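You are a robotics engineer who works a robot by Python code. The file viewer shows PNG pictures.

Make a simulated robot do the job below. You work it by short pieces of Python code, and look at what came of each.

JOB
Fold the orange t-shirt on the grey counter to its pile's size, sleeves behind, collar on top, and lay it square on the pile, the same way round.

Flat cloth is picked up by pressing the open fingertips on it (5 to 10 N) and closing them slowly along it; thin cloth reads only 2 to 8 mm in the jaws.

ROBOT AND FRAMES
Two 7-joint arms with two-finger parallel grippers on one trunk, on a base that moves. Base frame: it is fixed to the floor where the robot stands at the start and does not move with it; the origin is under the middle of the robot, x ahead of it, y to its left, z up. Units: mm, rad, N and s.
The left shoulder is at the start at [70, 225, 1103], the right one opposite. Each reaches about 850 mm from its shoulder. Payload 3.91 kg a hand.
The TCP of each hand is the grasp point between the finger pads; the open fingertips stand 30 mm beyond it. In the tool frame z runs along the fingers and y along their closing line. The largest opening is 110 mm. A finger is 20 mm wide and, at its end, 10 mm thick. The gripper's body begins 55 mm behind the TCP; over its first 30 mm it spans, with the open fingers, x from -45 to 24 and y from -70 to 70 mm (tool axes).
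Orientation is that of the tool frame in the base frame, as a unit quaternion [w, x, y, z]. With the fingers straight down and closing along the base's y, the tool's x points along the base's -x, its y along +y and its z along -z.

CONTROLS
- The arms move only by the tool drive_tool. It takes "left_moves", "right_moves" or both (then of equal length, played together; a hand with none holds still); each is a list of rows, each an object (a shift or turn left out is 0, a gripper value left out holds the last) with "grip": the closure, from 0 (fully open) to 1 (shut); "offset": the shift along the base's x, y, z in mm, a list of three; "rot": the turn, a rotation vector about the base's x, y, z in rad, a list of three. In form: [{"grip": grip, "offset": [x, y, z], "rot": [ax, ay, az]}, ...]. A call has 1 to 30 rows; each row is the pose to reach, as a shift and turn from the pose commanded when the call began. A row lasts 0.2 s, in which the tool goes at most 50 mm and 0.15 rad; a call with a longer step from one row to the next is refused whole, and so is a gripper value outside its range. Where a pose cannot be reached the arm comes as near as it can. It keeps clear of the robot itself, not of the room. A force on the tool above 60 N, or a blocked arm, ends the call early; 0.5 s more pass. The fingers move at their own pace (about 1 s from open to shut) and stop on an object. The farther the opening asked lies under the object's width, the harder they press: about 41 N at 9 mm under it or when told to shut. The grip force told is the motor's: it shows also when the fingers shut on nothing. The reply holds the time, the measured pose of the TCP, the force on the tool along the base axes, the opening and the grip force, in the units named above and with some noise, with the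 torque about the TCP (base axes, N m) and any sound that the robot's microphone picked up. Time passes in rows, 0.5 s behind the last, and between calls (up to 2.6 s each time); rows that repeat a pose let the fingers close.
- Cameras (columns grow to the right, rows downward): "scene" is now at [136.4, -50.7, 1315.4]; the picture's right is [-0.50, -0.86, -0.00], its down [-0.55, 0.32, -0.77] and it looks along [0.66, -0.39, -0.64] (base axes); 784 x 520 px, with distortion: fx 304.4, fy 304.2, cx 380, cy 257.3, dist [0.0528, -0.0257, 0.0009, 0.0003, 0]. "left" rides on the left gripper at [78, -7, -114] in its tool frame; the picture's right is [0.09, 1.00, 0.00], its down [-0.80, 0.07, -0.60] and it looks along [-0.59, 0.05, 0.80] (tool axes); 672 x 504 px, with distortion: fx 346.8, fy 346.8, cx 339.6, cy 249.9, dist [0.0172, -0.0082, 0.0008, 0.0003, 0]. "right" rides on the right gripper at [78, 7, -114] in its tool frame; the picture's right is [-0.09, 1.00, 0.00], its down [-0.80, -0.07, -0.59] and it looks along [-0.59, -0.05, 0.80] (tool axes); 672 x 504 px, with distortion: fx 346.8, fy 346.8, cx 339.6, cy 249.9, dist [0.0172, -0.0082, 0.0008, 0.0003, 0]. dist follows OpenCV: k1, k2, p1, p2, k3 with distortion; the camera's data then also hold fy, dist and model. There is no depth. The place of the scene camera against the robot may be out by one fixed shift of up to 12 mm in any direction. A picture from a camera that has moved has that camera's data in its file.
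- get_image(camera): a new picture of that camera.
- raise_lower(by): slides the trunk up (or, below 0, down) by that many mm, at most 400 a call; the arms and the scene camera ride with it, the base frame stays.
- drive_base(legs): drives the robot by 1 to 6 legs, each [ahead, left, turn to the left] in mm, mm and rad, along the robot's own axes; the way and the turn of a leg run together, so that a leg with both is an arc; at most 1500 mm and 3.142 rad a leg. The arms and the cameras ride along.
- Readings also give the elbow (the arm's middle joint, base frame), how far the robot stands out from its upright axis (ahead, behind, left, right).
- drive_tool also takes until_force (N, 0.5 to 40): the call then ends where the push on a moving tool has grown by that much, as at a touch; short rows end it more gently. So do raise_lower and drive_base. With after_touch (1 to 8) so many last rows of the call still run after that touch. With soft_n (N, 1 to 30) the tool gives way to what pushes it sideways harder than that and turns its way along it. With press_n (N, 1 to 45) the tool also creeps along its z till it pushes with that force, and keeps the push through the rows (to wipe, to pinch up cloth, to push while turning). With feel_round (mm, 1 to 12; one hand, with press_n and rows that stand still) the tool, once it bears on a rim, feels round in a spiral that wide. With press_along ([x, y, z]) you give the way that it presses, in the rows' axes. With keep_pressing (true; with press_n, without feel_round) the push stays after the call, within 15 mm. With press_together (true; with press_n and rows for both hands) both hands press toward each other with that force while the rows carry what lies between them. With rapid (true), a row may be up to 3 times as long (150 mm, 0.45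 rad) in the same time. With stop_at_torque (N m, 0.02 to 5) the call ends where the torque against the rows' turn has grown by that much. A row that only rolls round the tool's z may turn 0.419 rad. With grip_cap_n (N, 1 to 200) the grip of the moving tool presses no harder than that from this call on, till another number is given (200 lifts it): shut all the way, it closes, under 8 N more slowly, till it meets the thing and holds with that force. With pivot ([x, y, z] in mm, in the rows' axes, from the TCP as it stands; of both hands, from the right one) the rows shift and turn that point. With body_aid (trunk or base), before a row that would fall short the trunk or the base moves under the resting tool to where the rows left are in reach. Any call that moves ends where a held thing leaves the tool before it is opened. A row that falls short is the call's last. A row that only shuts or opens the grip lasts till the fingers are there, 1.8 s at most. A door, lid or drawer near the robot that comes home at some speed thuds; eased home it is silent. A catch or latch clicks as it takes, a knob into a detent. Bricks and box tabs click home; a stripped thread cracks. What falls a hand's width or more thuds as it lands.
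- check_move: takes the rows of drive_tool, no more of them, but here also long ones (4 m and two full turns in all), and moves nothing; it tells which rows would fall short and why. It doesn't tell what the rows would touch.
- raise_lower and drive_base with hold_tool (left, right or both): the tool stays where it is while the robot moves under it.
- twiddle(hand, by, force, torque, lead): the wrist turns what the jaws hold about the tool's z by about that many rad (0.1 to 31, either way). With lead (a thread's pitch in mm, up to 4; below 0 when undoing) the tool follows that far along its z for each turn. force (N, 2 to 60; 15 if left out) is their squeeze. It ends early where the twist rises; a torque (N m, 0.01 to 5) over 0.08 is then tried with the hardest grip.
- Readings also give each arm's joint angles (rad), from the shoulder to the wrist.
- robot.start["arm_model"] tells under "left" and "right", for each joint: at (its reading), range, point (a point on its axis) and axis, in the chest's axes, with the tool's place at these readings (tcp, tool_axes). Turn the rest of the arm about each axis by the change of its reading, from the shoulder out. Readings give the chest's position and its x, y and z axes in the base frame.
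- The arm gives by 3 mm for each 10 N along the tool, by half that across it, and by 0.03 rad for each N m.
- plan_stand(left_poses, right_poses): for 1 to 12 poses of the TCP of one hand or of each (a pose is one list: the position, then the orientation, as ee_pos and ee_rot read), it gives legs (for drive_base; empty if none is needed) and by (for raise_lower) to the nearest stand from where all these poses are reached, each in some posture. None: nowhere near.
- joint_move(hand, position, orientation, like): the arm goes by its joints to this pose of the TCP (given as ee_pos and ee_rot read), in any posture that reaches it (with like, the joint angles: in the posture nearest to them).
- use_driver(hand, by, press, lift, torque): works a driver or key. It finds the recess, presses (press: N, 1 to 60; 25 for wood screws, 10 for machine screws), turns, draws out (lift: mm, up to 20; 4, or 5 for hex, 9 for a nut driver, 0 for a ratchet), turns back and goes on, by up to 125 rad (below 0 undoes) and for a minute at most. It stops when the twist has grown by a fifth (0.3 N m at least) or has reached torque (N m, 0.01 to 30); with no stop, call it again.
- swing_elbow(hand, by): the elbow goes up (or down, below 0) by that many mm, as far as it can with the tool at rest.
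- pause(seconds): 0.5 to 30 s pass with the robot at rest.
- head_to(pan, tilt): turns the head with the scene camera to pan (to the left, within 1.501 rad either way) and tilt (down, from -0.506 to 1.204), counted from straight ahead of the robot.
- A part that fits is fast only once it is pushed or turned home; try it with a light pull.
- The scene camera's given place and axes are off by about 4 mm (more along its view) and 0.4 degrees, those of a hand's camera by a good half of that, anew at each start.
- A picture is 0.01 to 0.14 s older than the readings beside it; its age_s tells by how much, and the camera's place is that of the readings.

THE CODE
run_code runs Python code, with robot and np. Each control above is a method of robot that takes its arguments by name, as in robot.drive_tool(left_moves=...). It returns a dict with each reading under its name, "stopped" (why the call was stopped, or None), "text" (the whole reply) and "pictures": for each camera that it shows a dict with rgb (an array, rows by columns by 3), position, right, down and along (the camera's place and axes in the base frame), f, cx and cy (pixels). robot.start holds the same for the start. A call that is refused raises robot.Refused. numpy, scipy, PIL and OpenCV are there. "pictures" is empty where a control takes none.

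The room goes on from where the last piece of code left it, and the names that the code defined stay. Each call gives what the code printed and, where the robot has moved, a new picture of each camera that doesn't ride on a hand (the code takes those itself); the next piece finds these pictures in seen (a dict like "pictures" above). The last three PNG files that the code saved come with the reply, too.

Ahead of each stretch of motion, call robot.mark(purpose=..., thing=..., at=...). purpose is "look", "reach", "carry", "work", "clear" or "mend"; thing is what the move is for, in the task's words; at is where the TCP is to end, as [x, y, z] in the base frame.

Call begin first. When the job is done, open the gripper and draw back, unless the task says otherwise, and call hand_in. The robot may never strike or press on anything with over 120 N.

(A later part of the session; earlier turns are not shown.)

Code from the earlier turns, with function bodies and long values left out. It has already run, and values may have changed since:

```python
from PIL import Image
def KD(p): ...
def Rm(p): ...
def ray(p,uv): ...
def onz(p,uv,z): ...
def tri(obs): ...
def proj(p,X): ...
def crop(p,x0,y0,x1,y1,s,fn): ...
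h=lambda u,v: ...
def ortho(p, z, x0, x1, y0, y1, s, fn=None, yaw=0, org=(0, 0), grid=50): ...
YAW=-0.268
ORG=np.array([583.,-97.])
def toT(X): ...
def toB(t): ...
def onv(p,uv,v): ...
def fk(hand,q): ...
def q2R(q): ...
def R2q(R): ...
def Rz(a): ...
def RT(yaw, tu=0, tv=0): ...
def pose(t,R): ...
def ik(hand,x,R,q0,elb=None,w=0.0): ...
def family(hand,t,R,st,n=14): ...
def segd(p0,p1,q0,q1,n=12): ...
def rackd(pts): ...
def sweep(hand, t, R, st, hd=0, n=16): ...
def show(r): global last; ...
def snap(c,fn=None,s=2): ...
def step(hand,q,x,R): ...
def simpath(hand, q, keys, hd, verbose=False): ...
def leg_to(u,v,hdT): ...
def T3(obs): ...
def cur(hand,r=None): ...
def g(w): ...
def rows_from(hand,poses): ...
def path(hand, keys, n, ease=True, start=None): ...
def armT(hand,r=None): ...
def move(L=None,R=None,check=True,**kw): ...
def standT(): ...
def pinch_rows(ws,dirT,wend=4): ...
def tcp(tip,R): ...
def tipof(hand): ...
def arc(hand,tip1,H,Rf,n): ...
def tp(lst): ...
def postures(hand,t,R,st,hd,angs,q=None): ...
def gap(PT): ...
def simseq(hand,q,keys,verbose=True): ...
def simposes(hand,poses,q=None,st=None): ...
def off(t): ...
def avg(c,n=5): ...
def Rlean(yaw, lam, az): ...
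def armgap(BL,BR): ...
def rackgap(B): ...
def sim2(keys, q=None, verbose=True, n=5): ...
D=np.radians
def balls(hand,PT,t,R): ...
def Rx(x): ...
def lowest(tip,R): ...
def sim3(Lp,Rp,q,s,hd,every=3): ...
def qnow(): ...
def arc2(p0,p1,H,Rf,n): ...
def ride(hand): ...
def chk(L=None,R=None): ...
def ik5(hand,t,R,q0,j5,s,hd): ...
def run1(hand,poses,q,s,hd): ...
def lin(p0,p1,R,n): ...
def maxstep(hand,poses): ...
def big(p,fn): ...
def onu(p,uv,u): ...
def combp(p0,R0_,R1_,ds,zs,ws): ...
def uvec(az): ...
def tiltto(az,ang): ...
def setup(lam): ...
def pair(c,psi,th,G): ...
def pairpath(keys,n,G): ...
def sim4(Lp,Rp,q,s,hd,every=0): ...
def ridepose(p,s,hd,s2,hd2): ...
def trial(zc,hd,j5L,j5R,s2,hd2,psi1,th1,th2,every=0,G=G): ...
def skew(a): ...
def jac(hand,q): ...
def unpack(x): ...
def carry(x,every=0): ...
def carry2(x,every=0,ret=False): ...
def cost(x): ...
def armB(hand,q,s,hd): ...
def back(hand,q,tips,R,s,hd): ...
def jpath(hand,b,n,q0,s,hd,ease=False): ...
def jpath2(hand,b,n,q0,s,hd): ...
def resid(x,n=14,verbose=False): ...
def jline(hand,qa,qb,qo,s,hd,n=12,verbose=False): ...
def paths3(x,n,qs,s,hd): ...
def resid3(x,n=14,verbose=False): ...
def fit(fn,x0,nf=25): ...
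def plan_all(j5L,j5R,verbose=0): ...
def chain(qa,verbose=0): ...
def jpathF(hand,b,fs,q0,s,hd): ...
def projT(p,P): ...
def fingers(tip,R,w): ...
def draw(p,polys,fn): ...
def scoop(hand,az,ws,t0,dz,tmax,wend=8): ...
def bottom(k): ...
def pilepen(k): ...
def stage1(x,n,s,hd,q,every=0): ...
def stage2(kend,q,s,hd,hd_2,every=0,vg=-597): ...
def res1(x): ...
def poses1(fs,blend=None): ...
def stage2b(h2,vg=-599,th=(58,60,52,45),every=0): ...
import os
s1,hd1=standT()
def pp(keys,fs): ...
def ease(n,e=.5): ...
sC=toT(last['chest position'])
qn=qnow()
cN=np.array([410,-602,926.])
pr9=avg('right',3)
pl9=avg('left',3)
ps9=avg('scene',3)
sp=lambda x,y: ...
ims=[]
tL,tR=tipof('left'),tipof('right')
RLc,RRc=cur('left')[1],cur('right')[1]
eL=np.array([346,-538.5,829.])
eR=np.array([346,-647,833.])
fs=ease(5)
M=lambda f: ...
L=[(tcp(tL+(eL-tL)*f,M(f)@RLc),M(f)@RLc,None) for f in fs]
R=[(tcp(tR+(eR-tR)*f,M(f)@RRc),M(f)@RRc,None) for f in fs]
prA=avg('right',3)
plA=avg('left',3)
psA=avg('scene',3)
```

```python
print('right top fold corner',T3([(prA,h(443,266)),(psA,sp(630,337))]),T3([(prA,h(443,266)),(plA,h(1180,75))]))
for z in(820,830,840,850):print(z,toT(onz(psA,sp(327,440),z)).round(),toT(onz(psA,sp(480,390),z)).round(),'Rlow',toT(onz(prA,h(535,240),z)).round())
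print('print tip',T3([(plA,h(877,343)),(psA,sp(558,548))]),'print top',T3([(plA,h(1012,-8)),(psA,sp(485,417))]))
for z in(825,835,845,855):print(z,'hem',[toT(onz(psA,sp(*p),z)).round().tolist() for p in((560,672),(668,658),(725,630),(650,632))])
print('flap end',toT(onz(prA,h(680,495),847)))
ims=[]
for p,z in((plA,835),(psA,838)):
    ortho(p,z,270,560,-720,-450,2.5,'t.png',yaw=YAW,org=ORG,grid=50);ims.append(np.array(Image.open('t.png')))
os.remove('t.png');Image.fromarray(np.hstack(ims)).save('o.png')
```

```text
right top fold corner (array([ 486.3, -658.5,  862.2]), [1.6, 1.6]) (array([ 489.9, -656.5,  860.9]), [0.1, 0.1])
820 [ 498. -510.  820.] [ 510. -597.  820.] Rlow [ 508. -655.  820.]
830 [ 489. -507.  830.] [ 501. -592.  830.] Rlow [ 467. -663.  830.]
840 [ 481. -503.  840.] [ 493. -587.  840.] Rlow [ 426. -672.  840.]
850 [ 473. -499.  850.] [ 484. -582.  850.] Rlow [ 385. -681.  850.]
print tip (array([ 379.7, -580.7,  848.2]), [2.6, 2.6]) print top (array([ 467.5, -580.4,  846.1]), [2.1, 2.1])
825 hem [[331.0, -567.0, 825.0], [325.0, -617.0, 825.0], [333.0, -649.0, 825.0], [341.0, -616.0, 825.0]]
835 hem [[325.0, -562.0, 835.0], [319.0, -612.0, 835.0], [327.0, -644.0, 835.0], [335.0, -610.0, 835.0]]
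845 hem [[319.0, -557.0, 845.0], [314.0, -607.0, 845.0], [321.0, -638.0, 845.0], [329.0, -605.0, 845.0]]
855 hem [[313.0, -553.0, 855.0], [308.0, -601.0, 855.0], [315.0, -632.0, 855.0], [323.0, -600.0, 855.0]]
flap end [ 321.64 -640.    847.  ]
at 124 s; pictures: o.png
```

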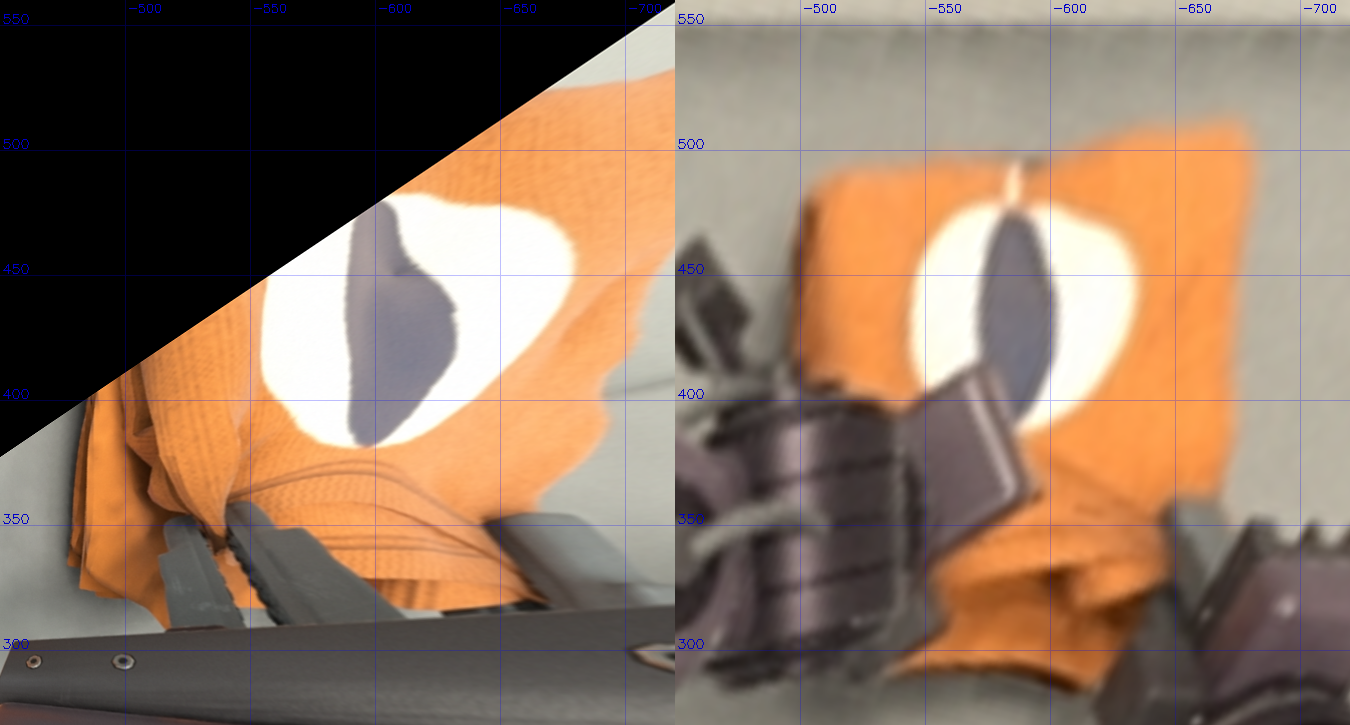

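```python
tL,tR=tipof('left'),tipof('right');RLc,RRc=cur('left')[1],cur('right')[1]
aL=RLc[:,1]*np.sign(RLc[2,1]);aR=RRc[:,1]*np.sign(RRc[2,1]);print(aL,aR,RLc[:,2])
t1L=tL+[-3,0,0];t1R=tR+[-3,0,-1]
L=[(t1L,None),(t1L+aL*1,28),(t1L+aL*4,28),(t1L+aL*6,28)];R=[(t1R,None),(t1R+aR*1,28),(t1R+aR*4,28),(t1R+aR*6,28)]
bL=t1L+aL*6;bR=t1R+aR*6
for dl,dr in(((-4,3,1),(-6,0,0)),((-11,9,4),(-16,0,0)),((-20,17,10),(-29,0,1)),((-30,25,19),(-43,0,5)),((-40,32,31),(-55,-1,15)),((-48,38,44),(-63,-2,29)),((-53,41,54),(-68,-3,41)),((-55,42,58),(-70,-3,46))):
    L.append((bL+dl,None));R.append((bR+dr,None))
L=[(tcp(p,RLc),RLc,w) for p,w in L];R=[(tcp(p,RRc),RRc,w) for p,w in R]
print(sim4(L,R,qnow(),toT(last['chest position']),hd1))
robot.mark(purpose='clear',thing='folded orange t-shirt on the pile',at=toB(R[-1][0]).tolist())
r=move(L,R);print(tipof('left'),tipof('right'))
prB=avg('right',3);plB=avg('left',3);psB=avg('scene',4);big(prB,'r.png');big(plB,'l.png');Image.fromarray(psB['rgb'][140:320,360:560]).resize((1200,1080),Image.LANCZOS).save('s.png')
```

```text
[ 0.27 -0.72  0.64] [ 0.45 -0.02  0.89] [ 0.47 -0.48 -0.74]
({'arms': 39, 'rack': 21, 'eL': 0, 'eR': 0, 'j2L': -0.05, 'j2R': 0.08, 'cam': 0}, {'left': array([ 0.45,  0.15, -0.98,  1.44, -0.07, -0.96, -1.17]), 'right': array([-0.04,  0.12,  0.19,  1.51, -0.55, -0.33, -1.5 ])})
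t 127.4 stopped None base [326.0, -242.0, -0.649] chest [331.6, -245.4, 1329.9]
left T [ 276.6 -487.2  912.9] elbT [  81.  -48. 1065.] F [-0.3, -1.4, -1.2] w 28.4 gf 0.1 q [ 0.44  0.15 -0.96  1.46 -0.08 -0.96 -1.19]
right T [ 249.1 -648.7  896.8] elbT [-230. -475. 1031.] F [0.2, 3.9, 1.1] w 28.6 gf 0.0 q [-0.04  0.1   0.21  1.52 -0.57 -0.35 -1.52]
  | left joints allow a turn about the tool's z of: [3.84, -1.222]
  | right joints allow a turn about the tool's z of: [1.047, -2.618]
  | stands out: [630.0, 260.0, 330.0, 380.0]
rack clearance (centre line) 93
[ 290.49 -501.78  890.63] [ 275.84 -650.03  883.32]
at 127 s; pictures: scene, r.png, l.png, s.png
```

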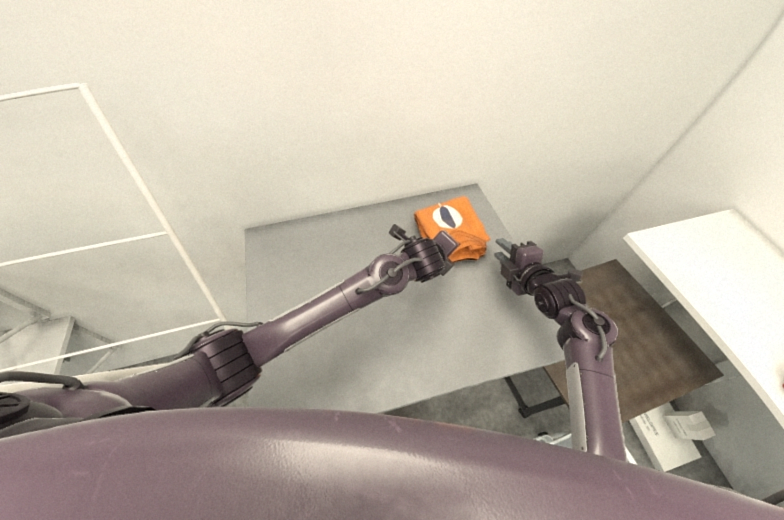

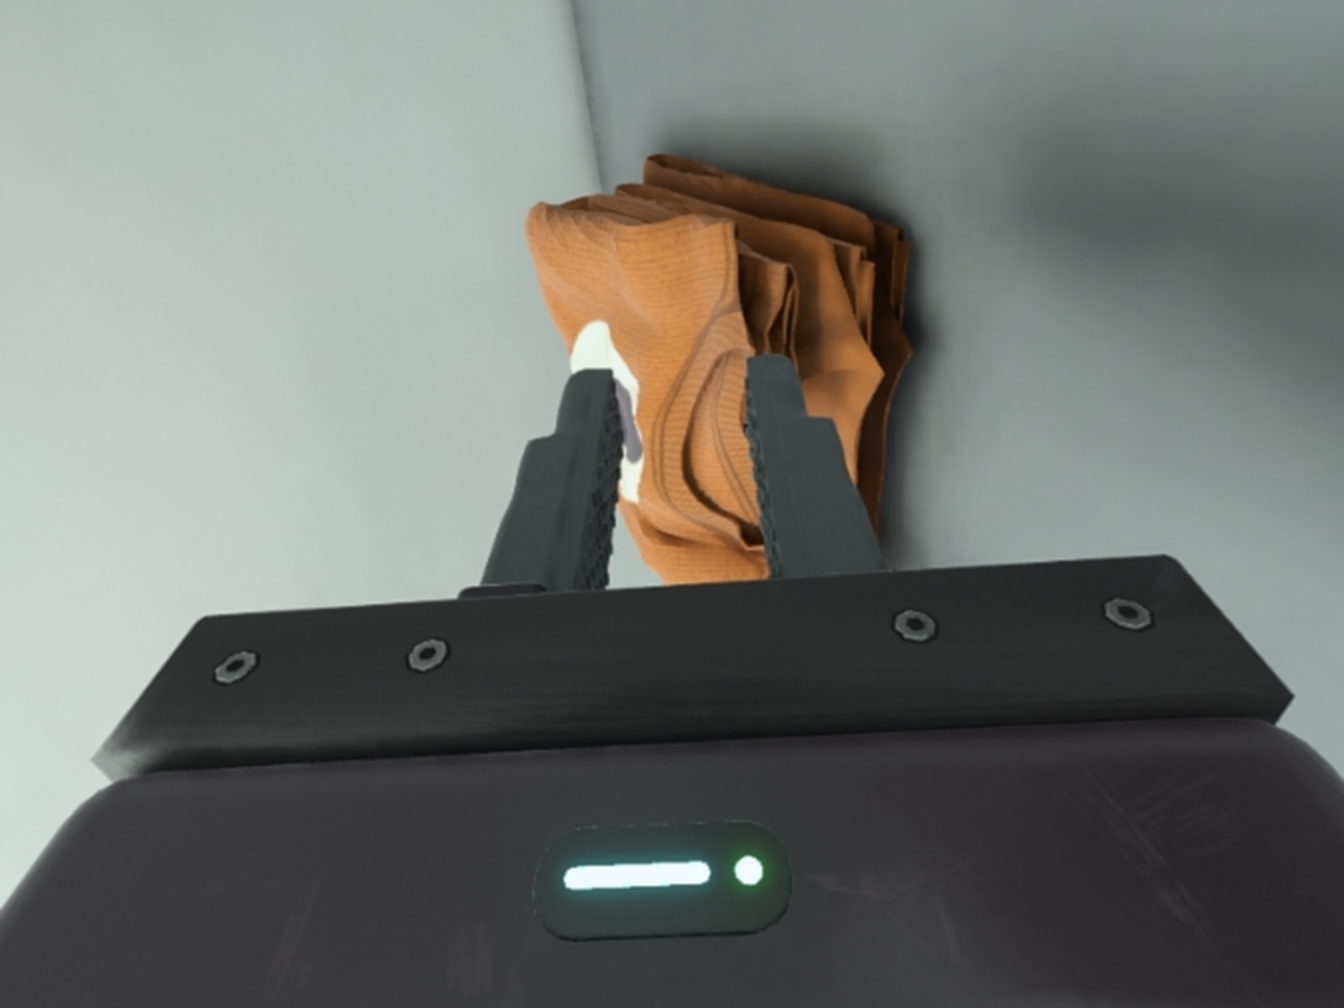

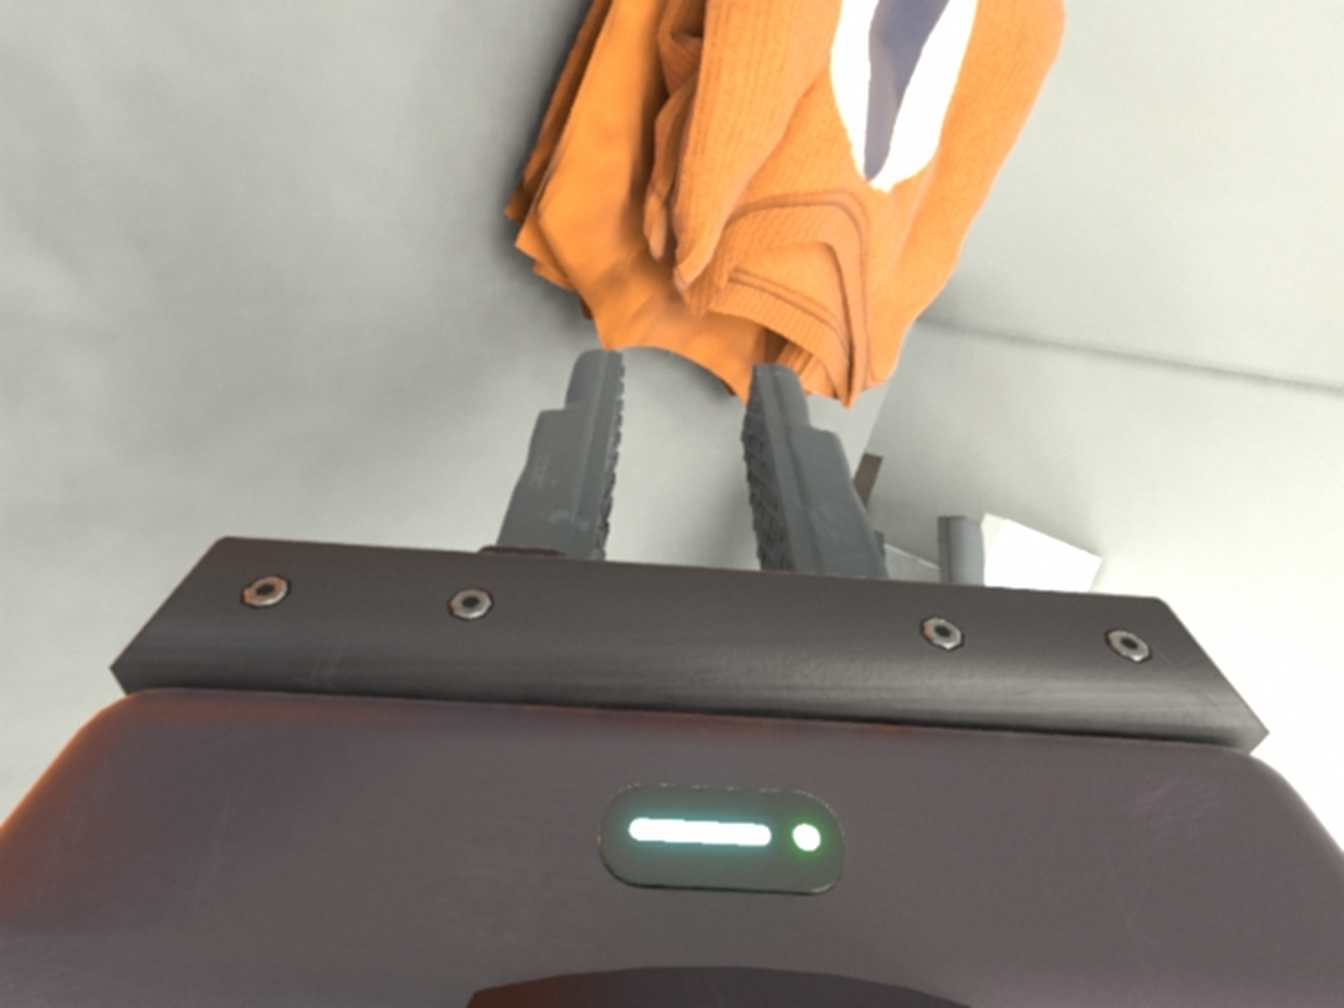

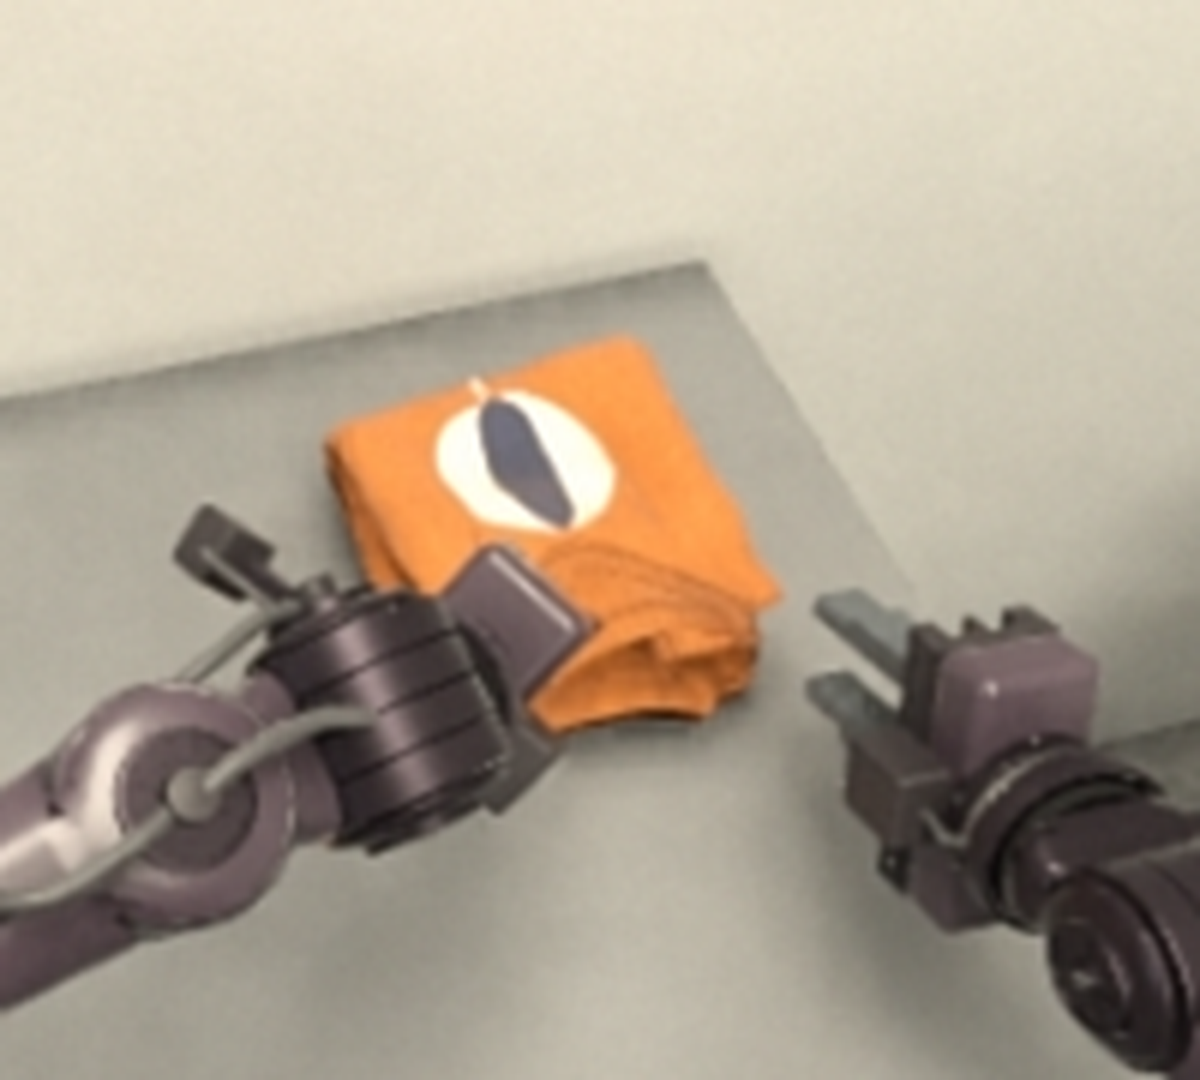

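```python
def crp(p,x0,y0,x1,y1,s,fn):
    im=p['rgb'][y0//2:y1//2,x0//2:x1//2].astype(float);lo,hi=np.percentile(im,[1,99.5]);im=np.clip((im-lo)/(hi-lo),0,1)
    Image.fromarray((im*255).astype('u1')).resize(((x1-x0)*s,(y1-y0)*s),Image.LANCZOS).save(fn)
prB=avg('right',6);plB=avg('left',6)
crp(plB,480,0,1080,440,2,'l.png');crp(prB,500,130,940,600,2,'r.png')
print('right fold top',T3([(prB,h(538,204)),(psB,sp(628,338))]))
print('right shoulder',T3([(prB,h(736,224)),(psB,sp(780,598))]),T3([(prB,h(736,224)),(plB,h(893,372))]))
print('right collar tip',T3([(prB,h(752,350)),(plB,h(850,407))]))
print('print tip',T3([(plB,h(874,182)),(psB,sp(567,527)),(prB,h(638,462))]))
print('left collar tip',T3([(plB,h(697,315)),(prB,h(768,548))]),T3([(plB,h(680,285)),(prB,h(768,548))]))
for z in(815,825,835,845):print(z,[toT(onz(plB,h(*p),z)).round().tolist() for p in((657,258),(645,210),(657,125),(660,40),(680,285),(675,215),(705,50))])
ims=[]
for p,z in((plB,830),(psB,845)):
    ortho(p,z,270,560,-720,-450,2.5,'t.png',yaw=YAW,org=ORG,grid=50);ims.append(np.array(Image.open('t.png')))
os.remove('t.png');Image.fromarray(np.hstack(ims)).save('o.png')
```

```text
right fold top (array([ 493.4, -662.6,  852.5]), [2.1, 2.1])
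right shoulder (array([ 334.6, -673.2,  835.2]), [2.5, 2.5]) (array([ 337.3, -672.3,  834.5]), [3.0, 3.0])
right collar tip (array([ 314.3, -640.4,  842.7]), [1.2, 1.2])
print tip (array([ 379.1, -578.7,  863.5]), [1.5, 4.1, 3.0])
left collar tip (array([ 322.6, -552.7,  832.8]), [1.7, 1.7]) (array([ 329.9, -545.6,  828.1]), [2.1, 2.1])
815 [[335.0, -541.0, 815.0], [347.0, -530.0, 815.0], [371.0, -524.0, 815.0], [392.0, -515.0, 815.0], [331.0, -555.0, 815.0], [351.0, -543.0, 815.0], [400.0, -532.0, 815.0]]
825 [[333.0, -533.0, 825.0], [344.0, -523.0, 825.0], [367.0, -517.0, 825.0], [387.0, -509.0, 825.0], [329.0, -546.0, 825.0], [347.0, -535.0, 825.0], [394.0, -525.0, 825.0]]
835 [[330.0, -526.0, 835.0], [341.0, -516.0, 835.0], [363.0, -510.0, 835.0], [381.0, -502.0, 835.0], [327.0, -538.0, 835.0], [344.0, -527.0, 835.0], [388.0, -518.0, 835.0]]
845 [[328.0, -518.0, 845.0], [338.0, -508.0, 845.0], [358.0, -503.0, 845.0], [376.0, -496.0, 845.0], [324.0, -529.0, 845.0], [341.0, -519.0, 845.0], [382.0, -510.0, 845.0]]
at 127 s; pictures: l.png, r.png, o.png
```

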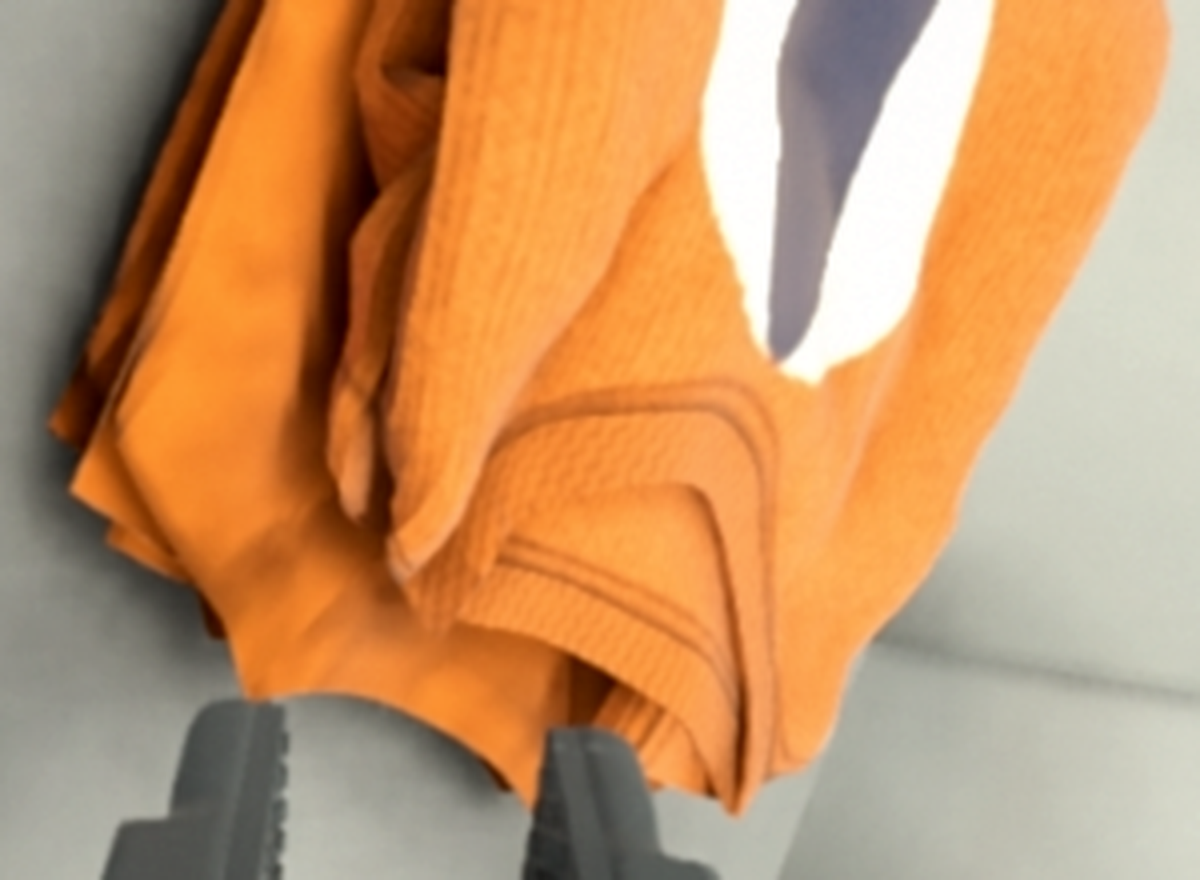

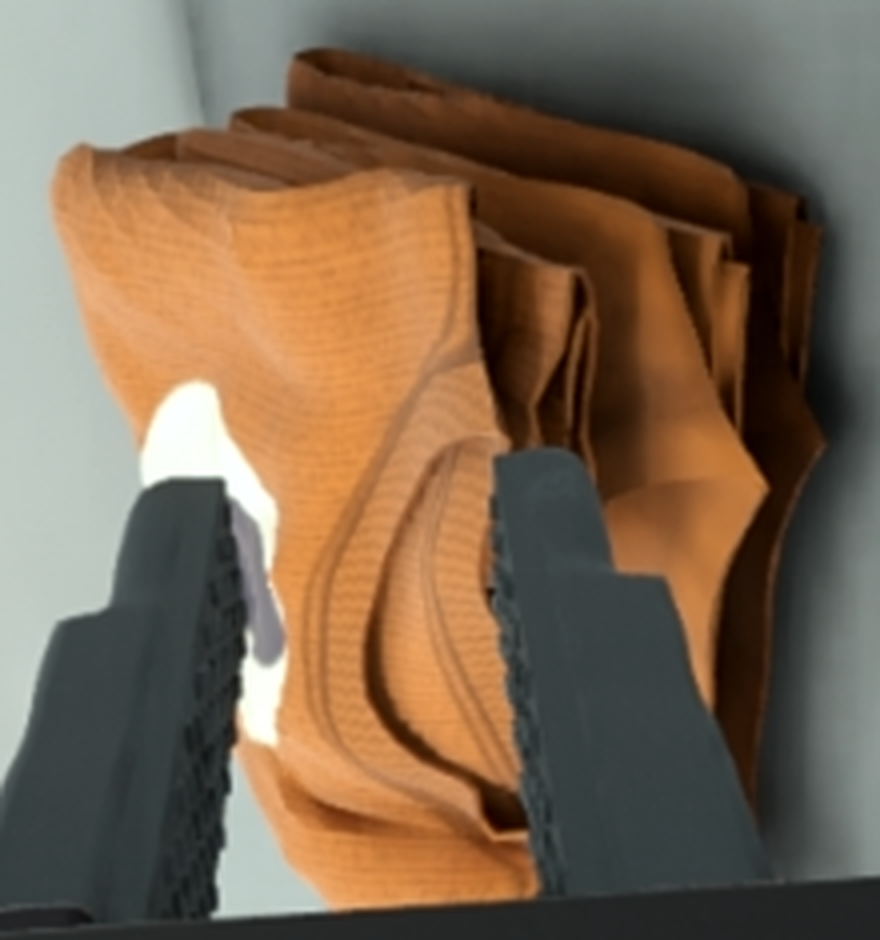

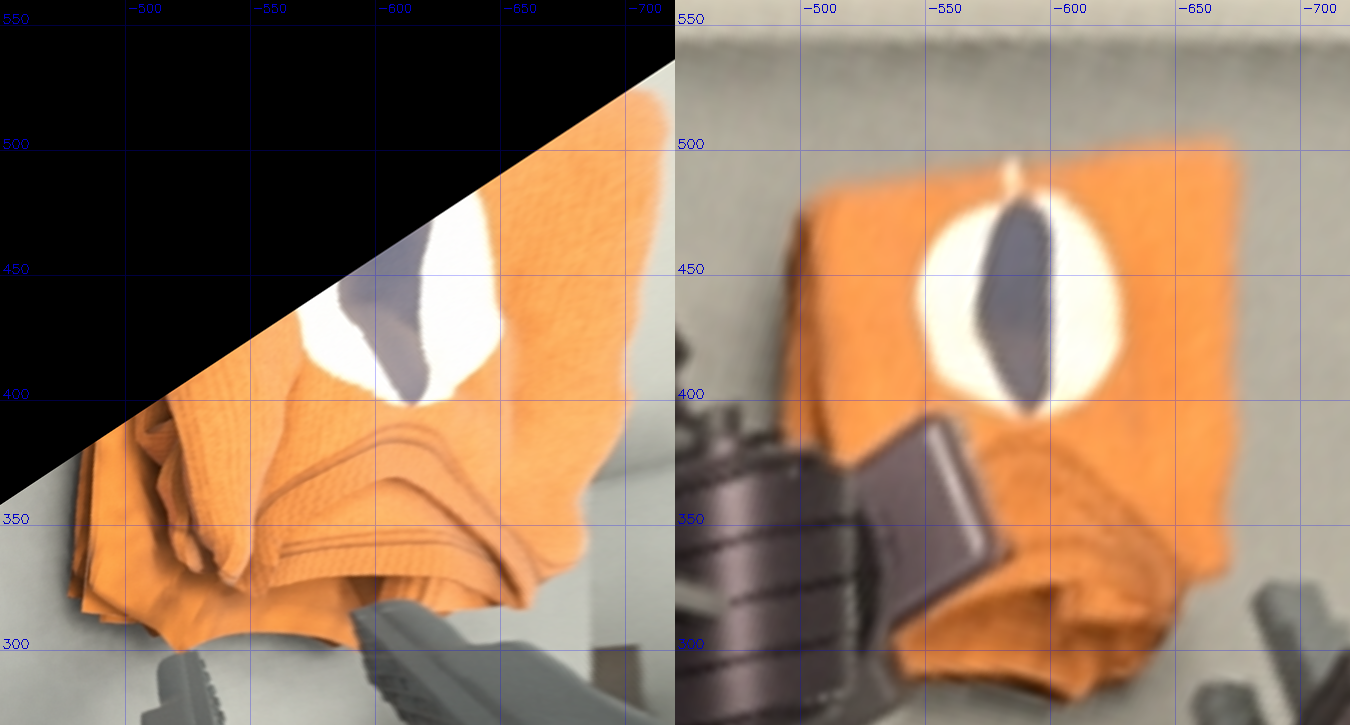

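```python
RLc,RRc=cur('left')[1],cur('right')[1];qn=qnow();sC=toT(last['chest position'])
def tipB(B,R,w=28):
    a=R[:,1]*np.sign(R[2,1]);return np.array(B,float)+a*(w/2+10)
def boxpts(t,R):
    return np.array([t+R@[x,y,z] for x in np.linspace(-45,24,5) for y in np.linspace(-70,70,9) for z in(-55,-70,-85,-110)]+[t+R@[x,y,z] for x in(-10,10) for y in(-38,-14,14,38) for z in(-40,-10,30)])
for yw in(10,20,30):
  for rl in(0,10):
    RRh=Rz(D(yw))@RRc;RLs=Rz(D(-rl))@RLc
    hR_=tipB((368,-648,822),RRh);a0=tipB((354,-556,826),RLs);a1=tipB((345,-500,826),RLs)
    Rp=path('right',[(.65,tcp(hR_+[-4,0,38],RRh),RRh,None),(1,tcp(hR_,RRh),RRh,None)],9)
    Lp=path('left',[(1,tcp(a0+[0,0,38],RLs),RLs,None)],9)
    o,q=sim4(Lp,Rp,qn,sC,hd1)
    L2=lin(a0+[0,0,38],a0,RLs,3)+lin(a0,a1,RLs,4)+lin(a1,a1+[-30,30,60],RLs,3)
    o2,q2=sim4(L2,[Rp[-1]]*10,q,sC,hd1)
    d=min(np.linalg.norm(boxpts(l[0],l[1])[:,None]-boxpts(*Rp[-1][:2])[None],axis=2).min() for l in L2)
    print(yw,rl,o,o2,round(d),q['right'],lowest(hR_,RRh),lowest(a1,RLs))
```

```text
10 0 {'arms': 34, 'rack': 23, 'eL': 0, 'eR': 0, 'j2L': -0.13, 'j2R': 0.11, 'cam': 0} {'arms': 21, 'rack': 18, 'eL': 0, 'eR': 0, 'j2L': -0.18, 'j2R': 0.15, 'cam': 0} 8 [ 0.42  0.15  0.08  0.84 -0.63 -0.16 -1.67] 36 67
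10 10 {'arms': 41, 'rack': 23, 'eL': 0, 'eR': 0, 'j2L': -0.1, 'j2R': 0.11, 'cam': 0} {'arms': 29, 'rack': 11, 'eL': 0, 'eR': 0, 'j2L': -0.15, 'j2R': 0.15, 'cam': 0} 17 [ 0.42  0.15  0.08  0.84 -0.63 -0.16 -1.67] 36 67
20 0 {'arms': 43, 'rack': 23, 'eL': 0, 'eR': 0, 'j2L': -0.13, 'j2R': 0.13, 'cam': 0} {'arms': 34, 'rack': 18, 'eL': 0, 'eR': 0, 'j2L': -0.18, 'j2R': 0.23, 'cam': 0} 16 [ 0.59  0.23  0.02  0.56 -0.82 -0.06 -1.75] 36 67
20 10 {'arms': 43, 'rack': 23, 'eL': 0, 'eR': 0, 'j2L': -0.1, 'j2R': 0.13, 'cam': 0} {'arms': 34, 'rack': 11, 'eL': 0, 'eR': 0, 'j2L': -0.15, 'j2R': 0.23, 'cam': 0} 28 [ 0.59  0.23  0.02  0.56 -0.82 -0.06 -1.75] 36 67
30 0 {'arms': 43, 'rack': 23, 'eL': 0, 'eR': 0, 'j2L': -0.13, 'j2R': 0.14, 'cam': 0} {'arms': 34, 'rack': 18, 'eL': 0, 'eR': 0, 'j2L': -0.18, 'j2R': 0.29, 'cam': 0} 25 [ 0.91  0.29 -0.94  0.18 -0.68  0.64 -1.27] 36 67
30 10 {'arms': 44, 'rack': 23, 'eL': 0, 'eR': 0, 'j2L': -0.1, 'j2R': 0.14, 'cam': 0} {'arms': 35, 'rack': 11, 'eL': 0, 'eR': 0, 'j2L': -0.15, 'j2R': 0.29, 'cam': 0} 32 [ 0.91  0.29 -0.94  0.18 -0.68  0.64 -1.27] 36 67
at 127 s; pictures: none, as the robot has not moved
```

```python
RRh=Rz(D(20))@tiltto(178,-D(7))@RRc;RLs=Rz(D(-2))@RLc;print(RRh[:,2],RRc[:,2])
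hR_=tipB((368,-651,826),RRh);a0=tipB((354,-554,826),RLs);a1=tipB((345,-500,826),RLs)
Rp=path('right',[(.65,tcp(hR_+[-6,0,36],RRh),RRh,None),(1,tcp(hR_,RRh),RRh,None)],10)
Lp=path('left',[(1,tcp(a0+[0,0,38],RLs),RLs,None)],10)
o,q=sim4(Lp,Rp,qn,sC,hd1)
L2=lin(a0+[0,0,38],a0,RLs,3)+lin(a0,a1,RLs,4)+lin(a1,a1+[-35,8,50],RLs,3)
o2,q2=sim4(L2,[Rp[-1]]*10,q,sC,hd1)
d=min(np.linalg.norm(boxpts(l[0],l[1])[:,None]-boxpts(*Rp[-1][:2])[None],axis=2).min() for l in L2)
print(o,o2,round(d),q,maxstep('right',Rp));print([(t+30*R_[:,2]+24*R_[:,1]).round().tolist() for t,R_,_ in Rp])
c=chk(Lp+L2,Rp+[Rp[-1]]*10);print(c)
if 'every row is in reach' in c and 'short' not in c and d>14:
    robot.mark(purpose='work',thing='smooth the folded t-shirt flat on the pile',at=toB(tcp(a1,RLs)).tolist())
    r=move(Lp,Rp)
    r=robot.drive_tool(right_moves=[{'offset':[0,0,0]}]*4,press_n=6,press_along=[0,0,-1],keep_pressing=True);show(r)
    for f in fingers(tipof('right'),cur('right')[1],last['right_width']):print(f.round(1).tolist())
    prC=avg('right',3);plC=avg('left',3);psC=avg('scene',4);big(prC,'r.png');big(plC,'l.png');Image.fromarray(psC['rgb'][140:320,360:560]).resize((1200,1080),Image.LANCZOS).save('s.png')
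```

```text
[ 0.8   0.24 -0.55] [ 0.89 -0.04 -0.45]
{'arms': 42, 'rack': 23, 'eL': 0, 'eR': 0, 'j2L': -0.11, 'j2R': 0.12, 'cam': 0} {'arms': 34, 'rack': 23, 'eL': 0, 'eR': 0, 'j2L': -0.16, 'j2R': 0.22, 'cam': 0} 23 {'left': array([ 0.68, -0.11, -0.88,  0.89, -0.17, -0.74, -1.24]), 'right': array([ 0.59,  0.22,  0.02,  0.65, -0.8 , -0.24, -1.69])} [np.float64(21.970040108766845), 0.08357265956148016]
[[278.0, -650.0, 862.0], [296.0, -650.0, 862.0], [317.0, -650.0, 862.0], [337.0, -650.0, 862.0], [353.0, -651.0, 862.0], [361.0, -651.0, 862.0], [365.0, -651.0, 857.0], [367.0, -651.0, 845.0], [368.0, -651.0, 834.0], [368.0, -651.0, 826.0]]
every row is in reach
t 129.8 stopped None base [326.0, -242.0, -0.649] chest [332.5, -246.9, 1329.9]
left T [ 346.3 -556.7  901.3] elbT [ 107. -137. 1106.] F [0.5, -0.1, -1.1] w 28.4 gf 0.0 q [ 0.67 -0.09 -0.89  0.93 -0.17 -0.75 -1.22]
right T [ 357.2 -655.1  862.8] elbT [ -90. -571. 1095.] F [1.2, 2.7, 1.7] w 28.4 gf 0.0 q [ 0.57  0.24 -0.01  0.7  -0.8  -0.24 -1.65]
  | left joints allow a turn about the tool's z of: [3.665, -0.524]
  | right joints allow a turn about the tool's z of: [3.316, -3.316]
  | stands out: [730.0, 260.0, 280.0, 400.0]
rack clearance (centre line) 105
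t 131.2 stopped None base [326.0, -242.0, -0.649] chest [332.5, -246.7, 1329.9]
left T [ 345.9 -556.5  901. ] elbT [ 107. -137. 1106.] F [0.9, -0.1, -0.8] w 28.4 gf 0.0 q [ 0.67 -0.09 -0.89  0.93 -0.17 -0.75 -1.22]
right T [ 357.2 -655.2  857.8] elbT [ -87. -572. 1097.] F [-0.2, 3.3, 1.7] w 28.4 gf 0.2 q [ 0.58  0.23 -0.01  0.66 -0.8  -0.22 -1.67]
  | right joints allow a turn about the tool's z of: [3.665, -3.316]
  | stands out: [730.0, 260.0, 280.0, 400.0]
[[370.6, -640.6, 829.4], [376.5, -659.7, 829.4], [371.2, -661.3, 821.1], [365.3, -642.2, 821.1]]
[[385.6, -635.9, 853.1], [391.5, -655.0, 853.1], [396.8, -653.4, 861.4], [390.9, -634.3, 861.4]]
at 131 s; pictures: scene, r.png, l.png, s.png
```

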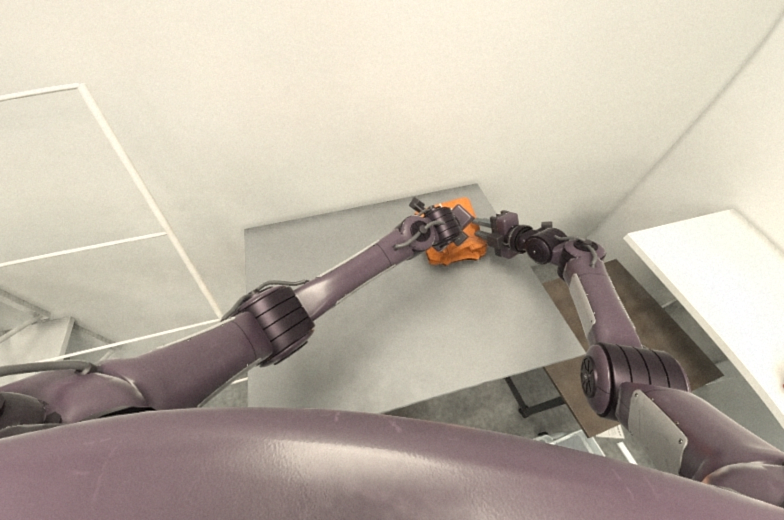

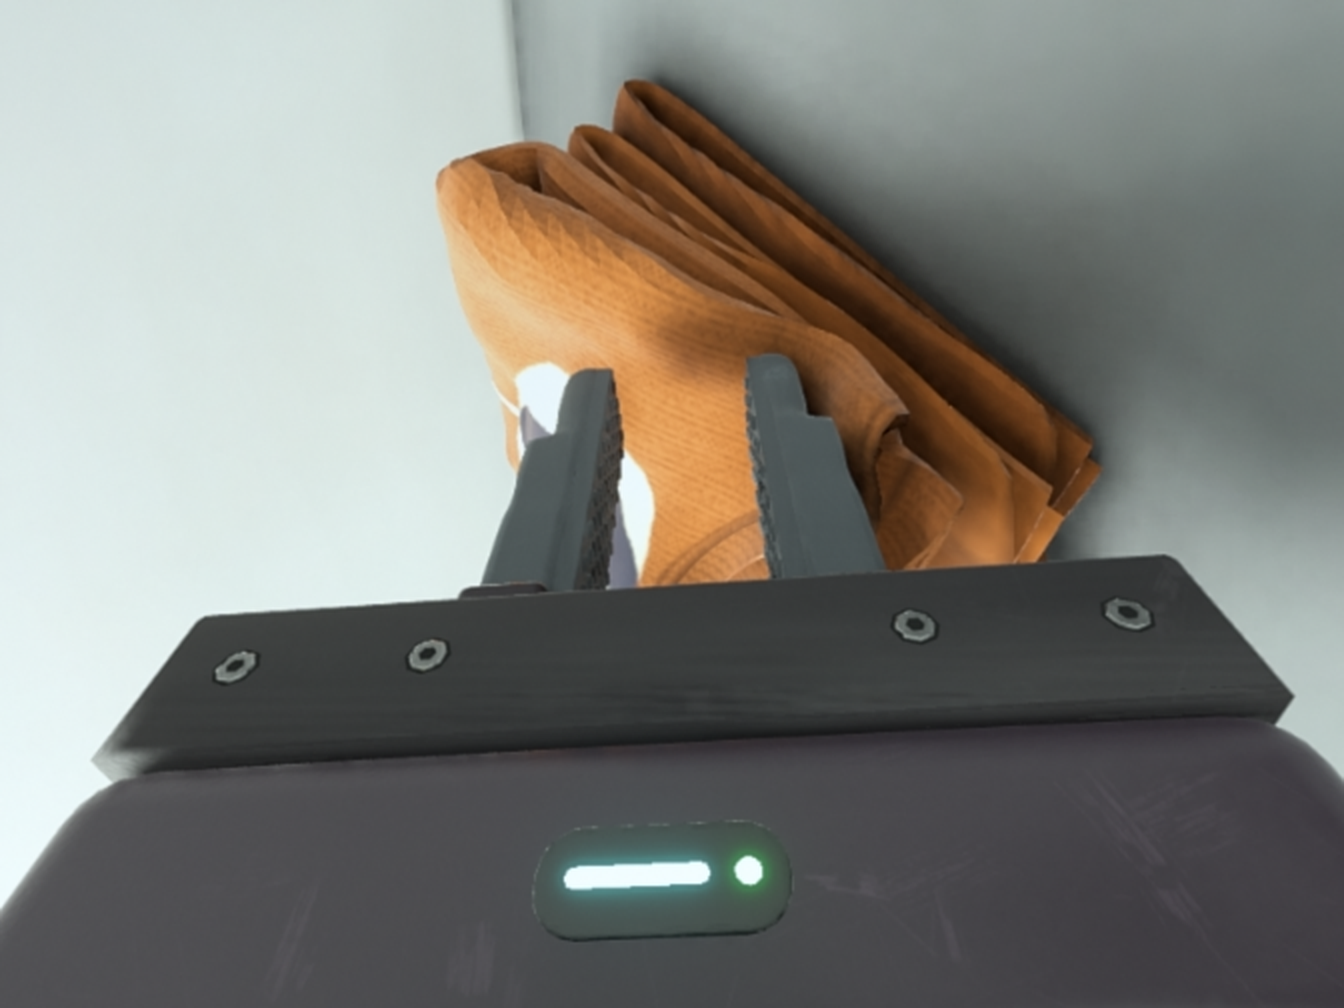

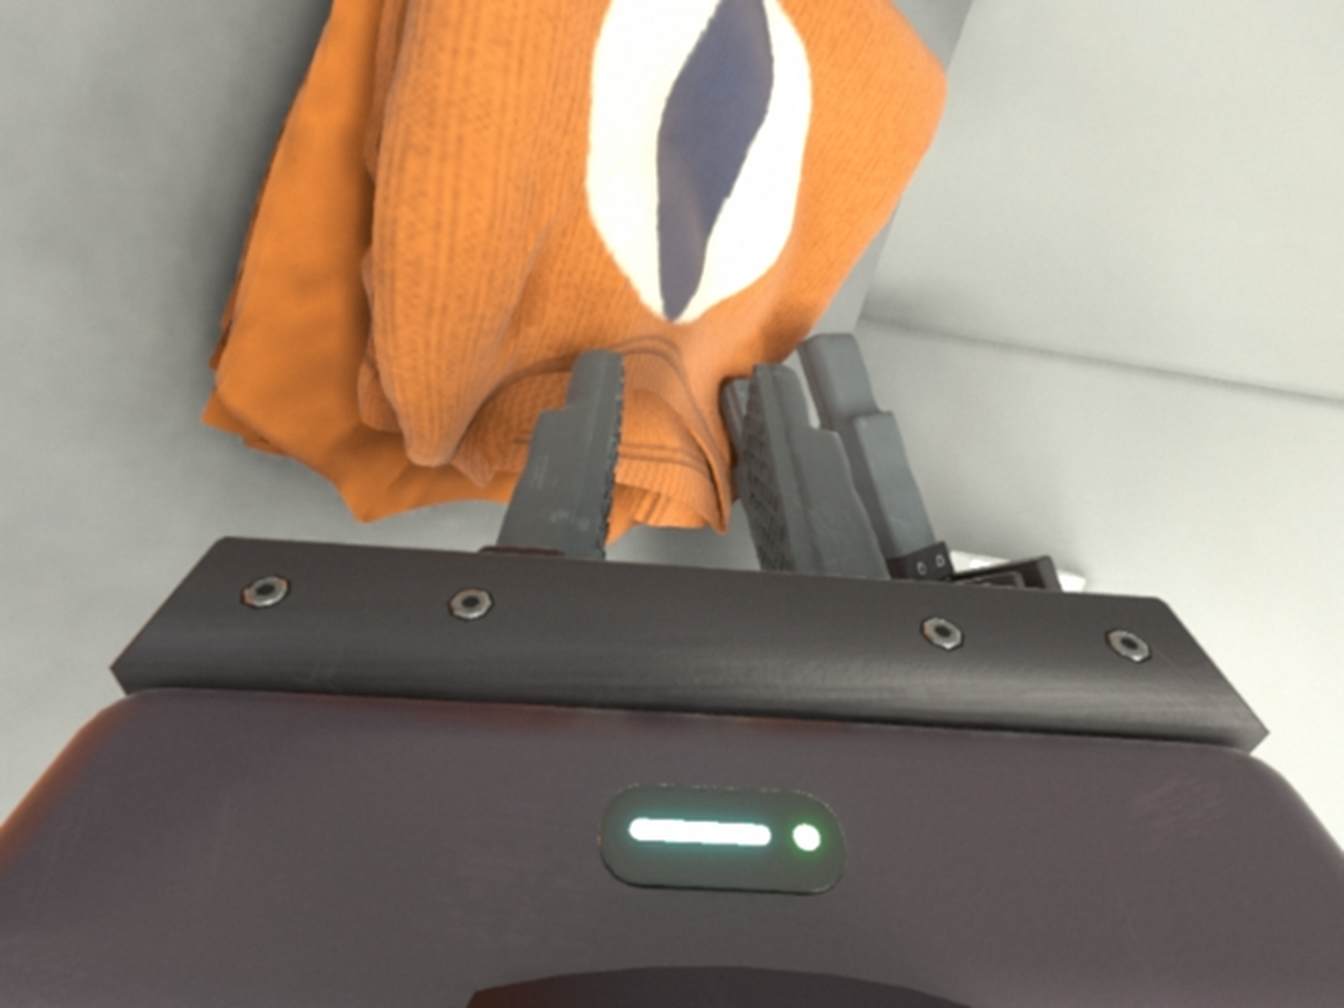

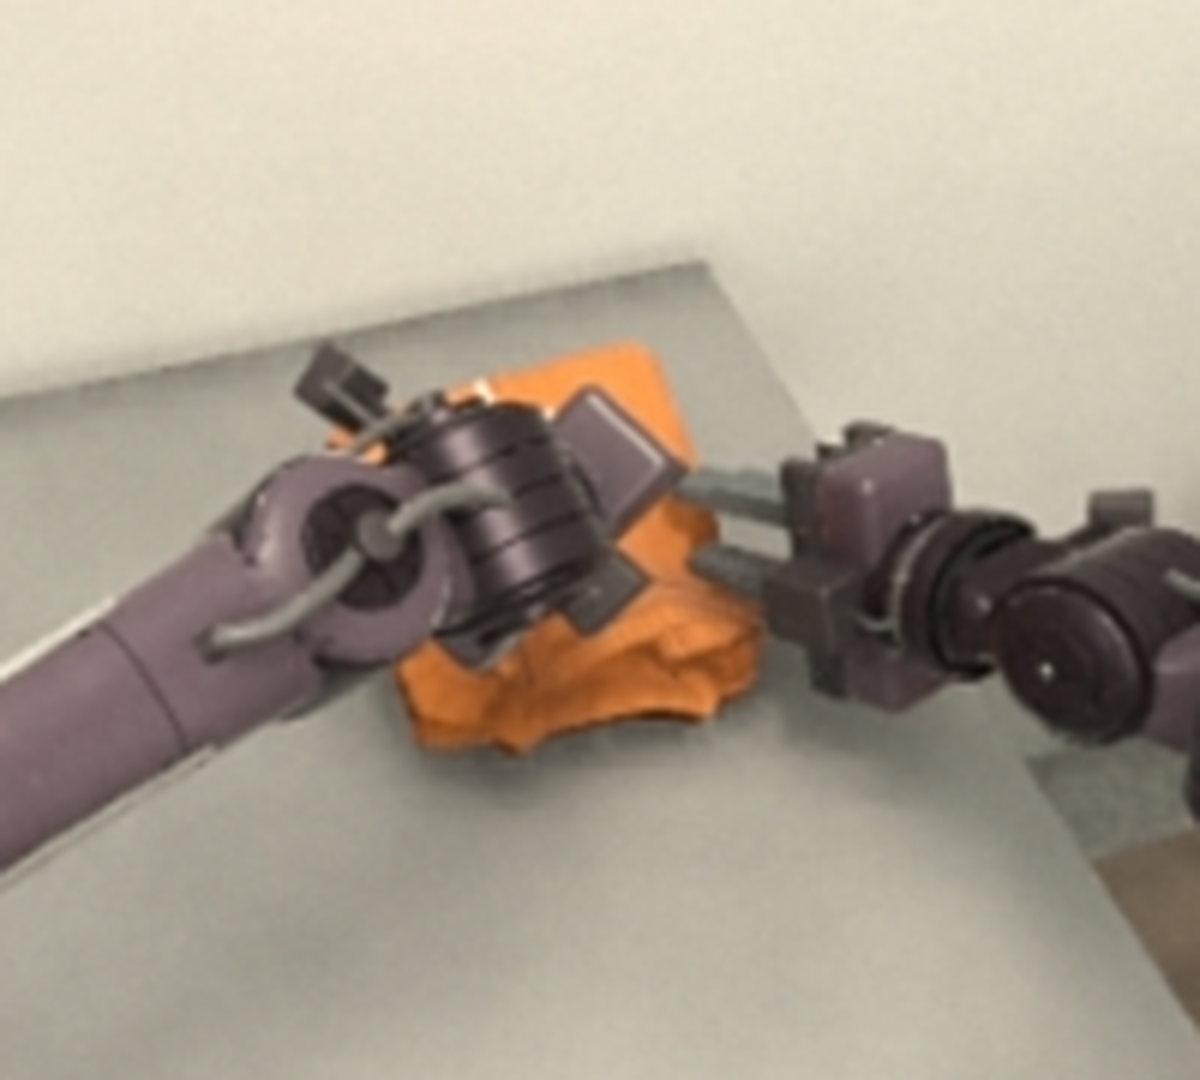

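```python
p=snap('right');t,R_=cur('right');print(toT(p['position'])-(t+R_@[78,7,-114]))
print('left shoulder',T3([(plB,h(681,286)),(plC,h(425,463))]),'collar tip',T3([(plB,h(697,315)),(plC,h(484,485))]),'bottom corner',T3([(plB,h(657,258)),(plC,h(385,430))]))
print('print tip',T3([(plC,h(678,318)),(prC,h(630,600))]),'far right top',T3([(prC,h(442,172)),(plC,h(940,70))]),T3([(prC,h(442,172)),(psC,sp(640,345))]))
pol=[(f,(0,0,255)) for a_ in(a0,a1) for f in fingers(a_,RLs,28)]+[(f+[0,0,20],(0,160,0)) for a_ in(a0,) for f in fingers(a_,RLs,28)]
draw(plC,pol,'l.png')
```

```text
[0.12 0.41 1.08]
left shoulder (array([ 326. , -536.1,  837.5]), [0.1, 0.1]) collar tip (array([ 321.5, -557.5,  827.8]), [1.5, 1.5]) bottom corner (array([ 331.1, -527. ,  832.7]), [0.4, 0.4])
print tip (array([ 377.7, -580.4,  857.6]), [2.3, 2.3]) far right top (array([ 484.8, -658.5,  855.3]), [0.5, 0.5]) (array([ 480.9, -662.5,  859.1]), [2.4, 2.4])
at 131 s; pictures: l.png
```

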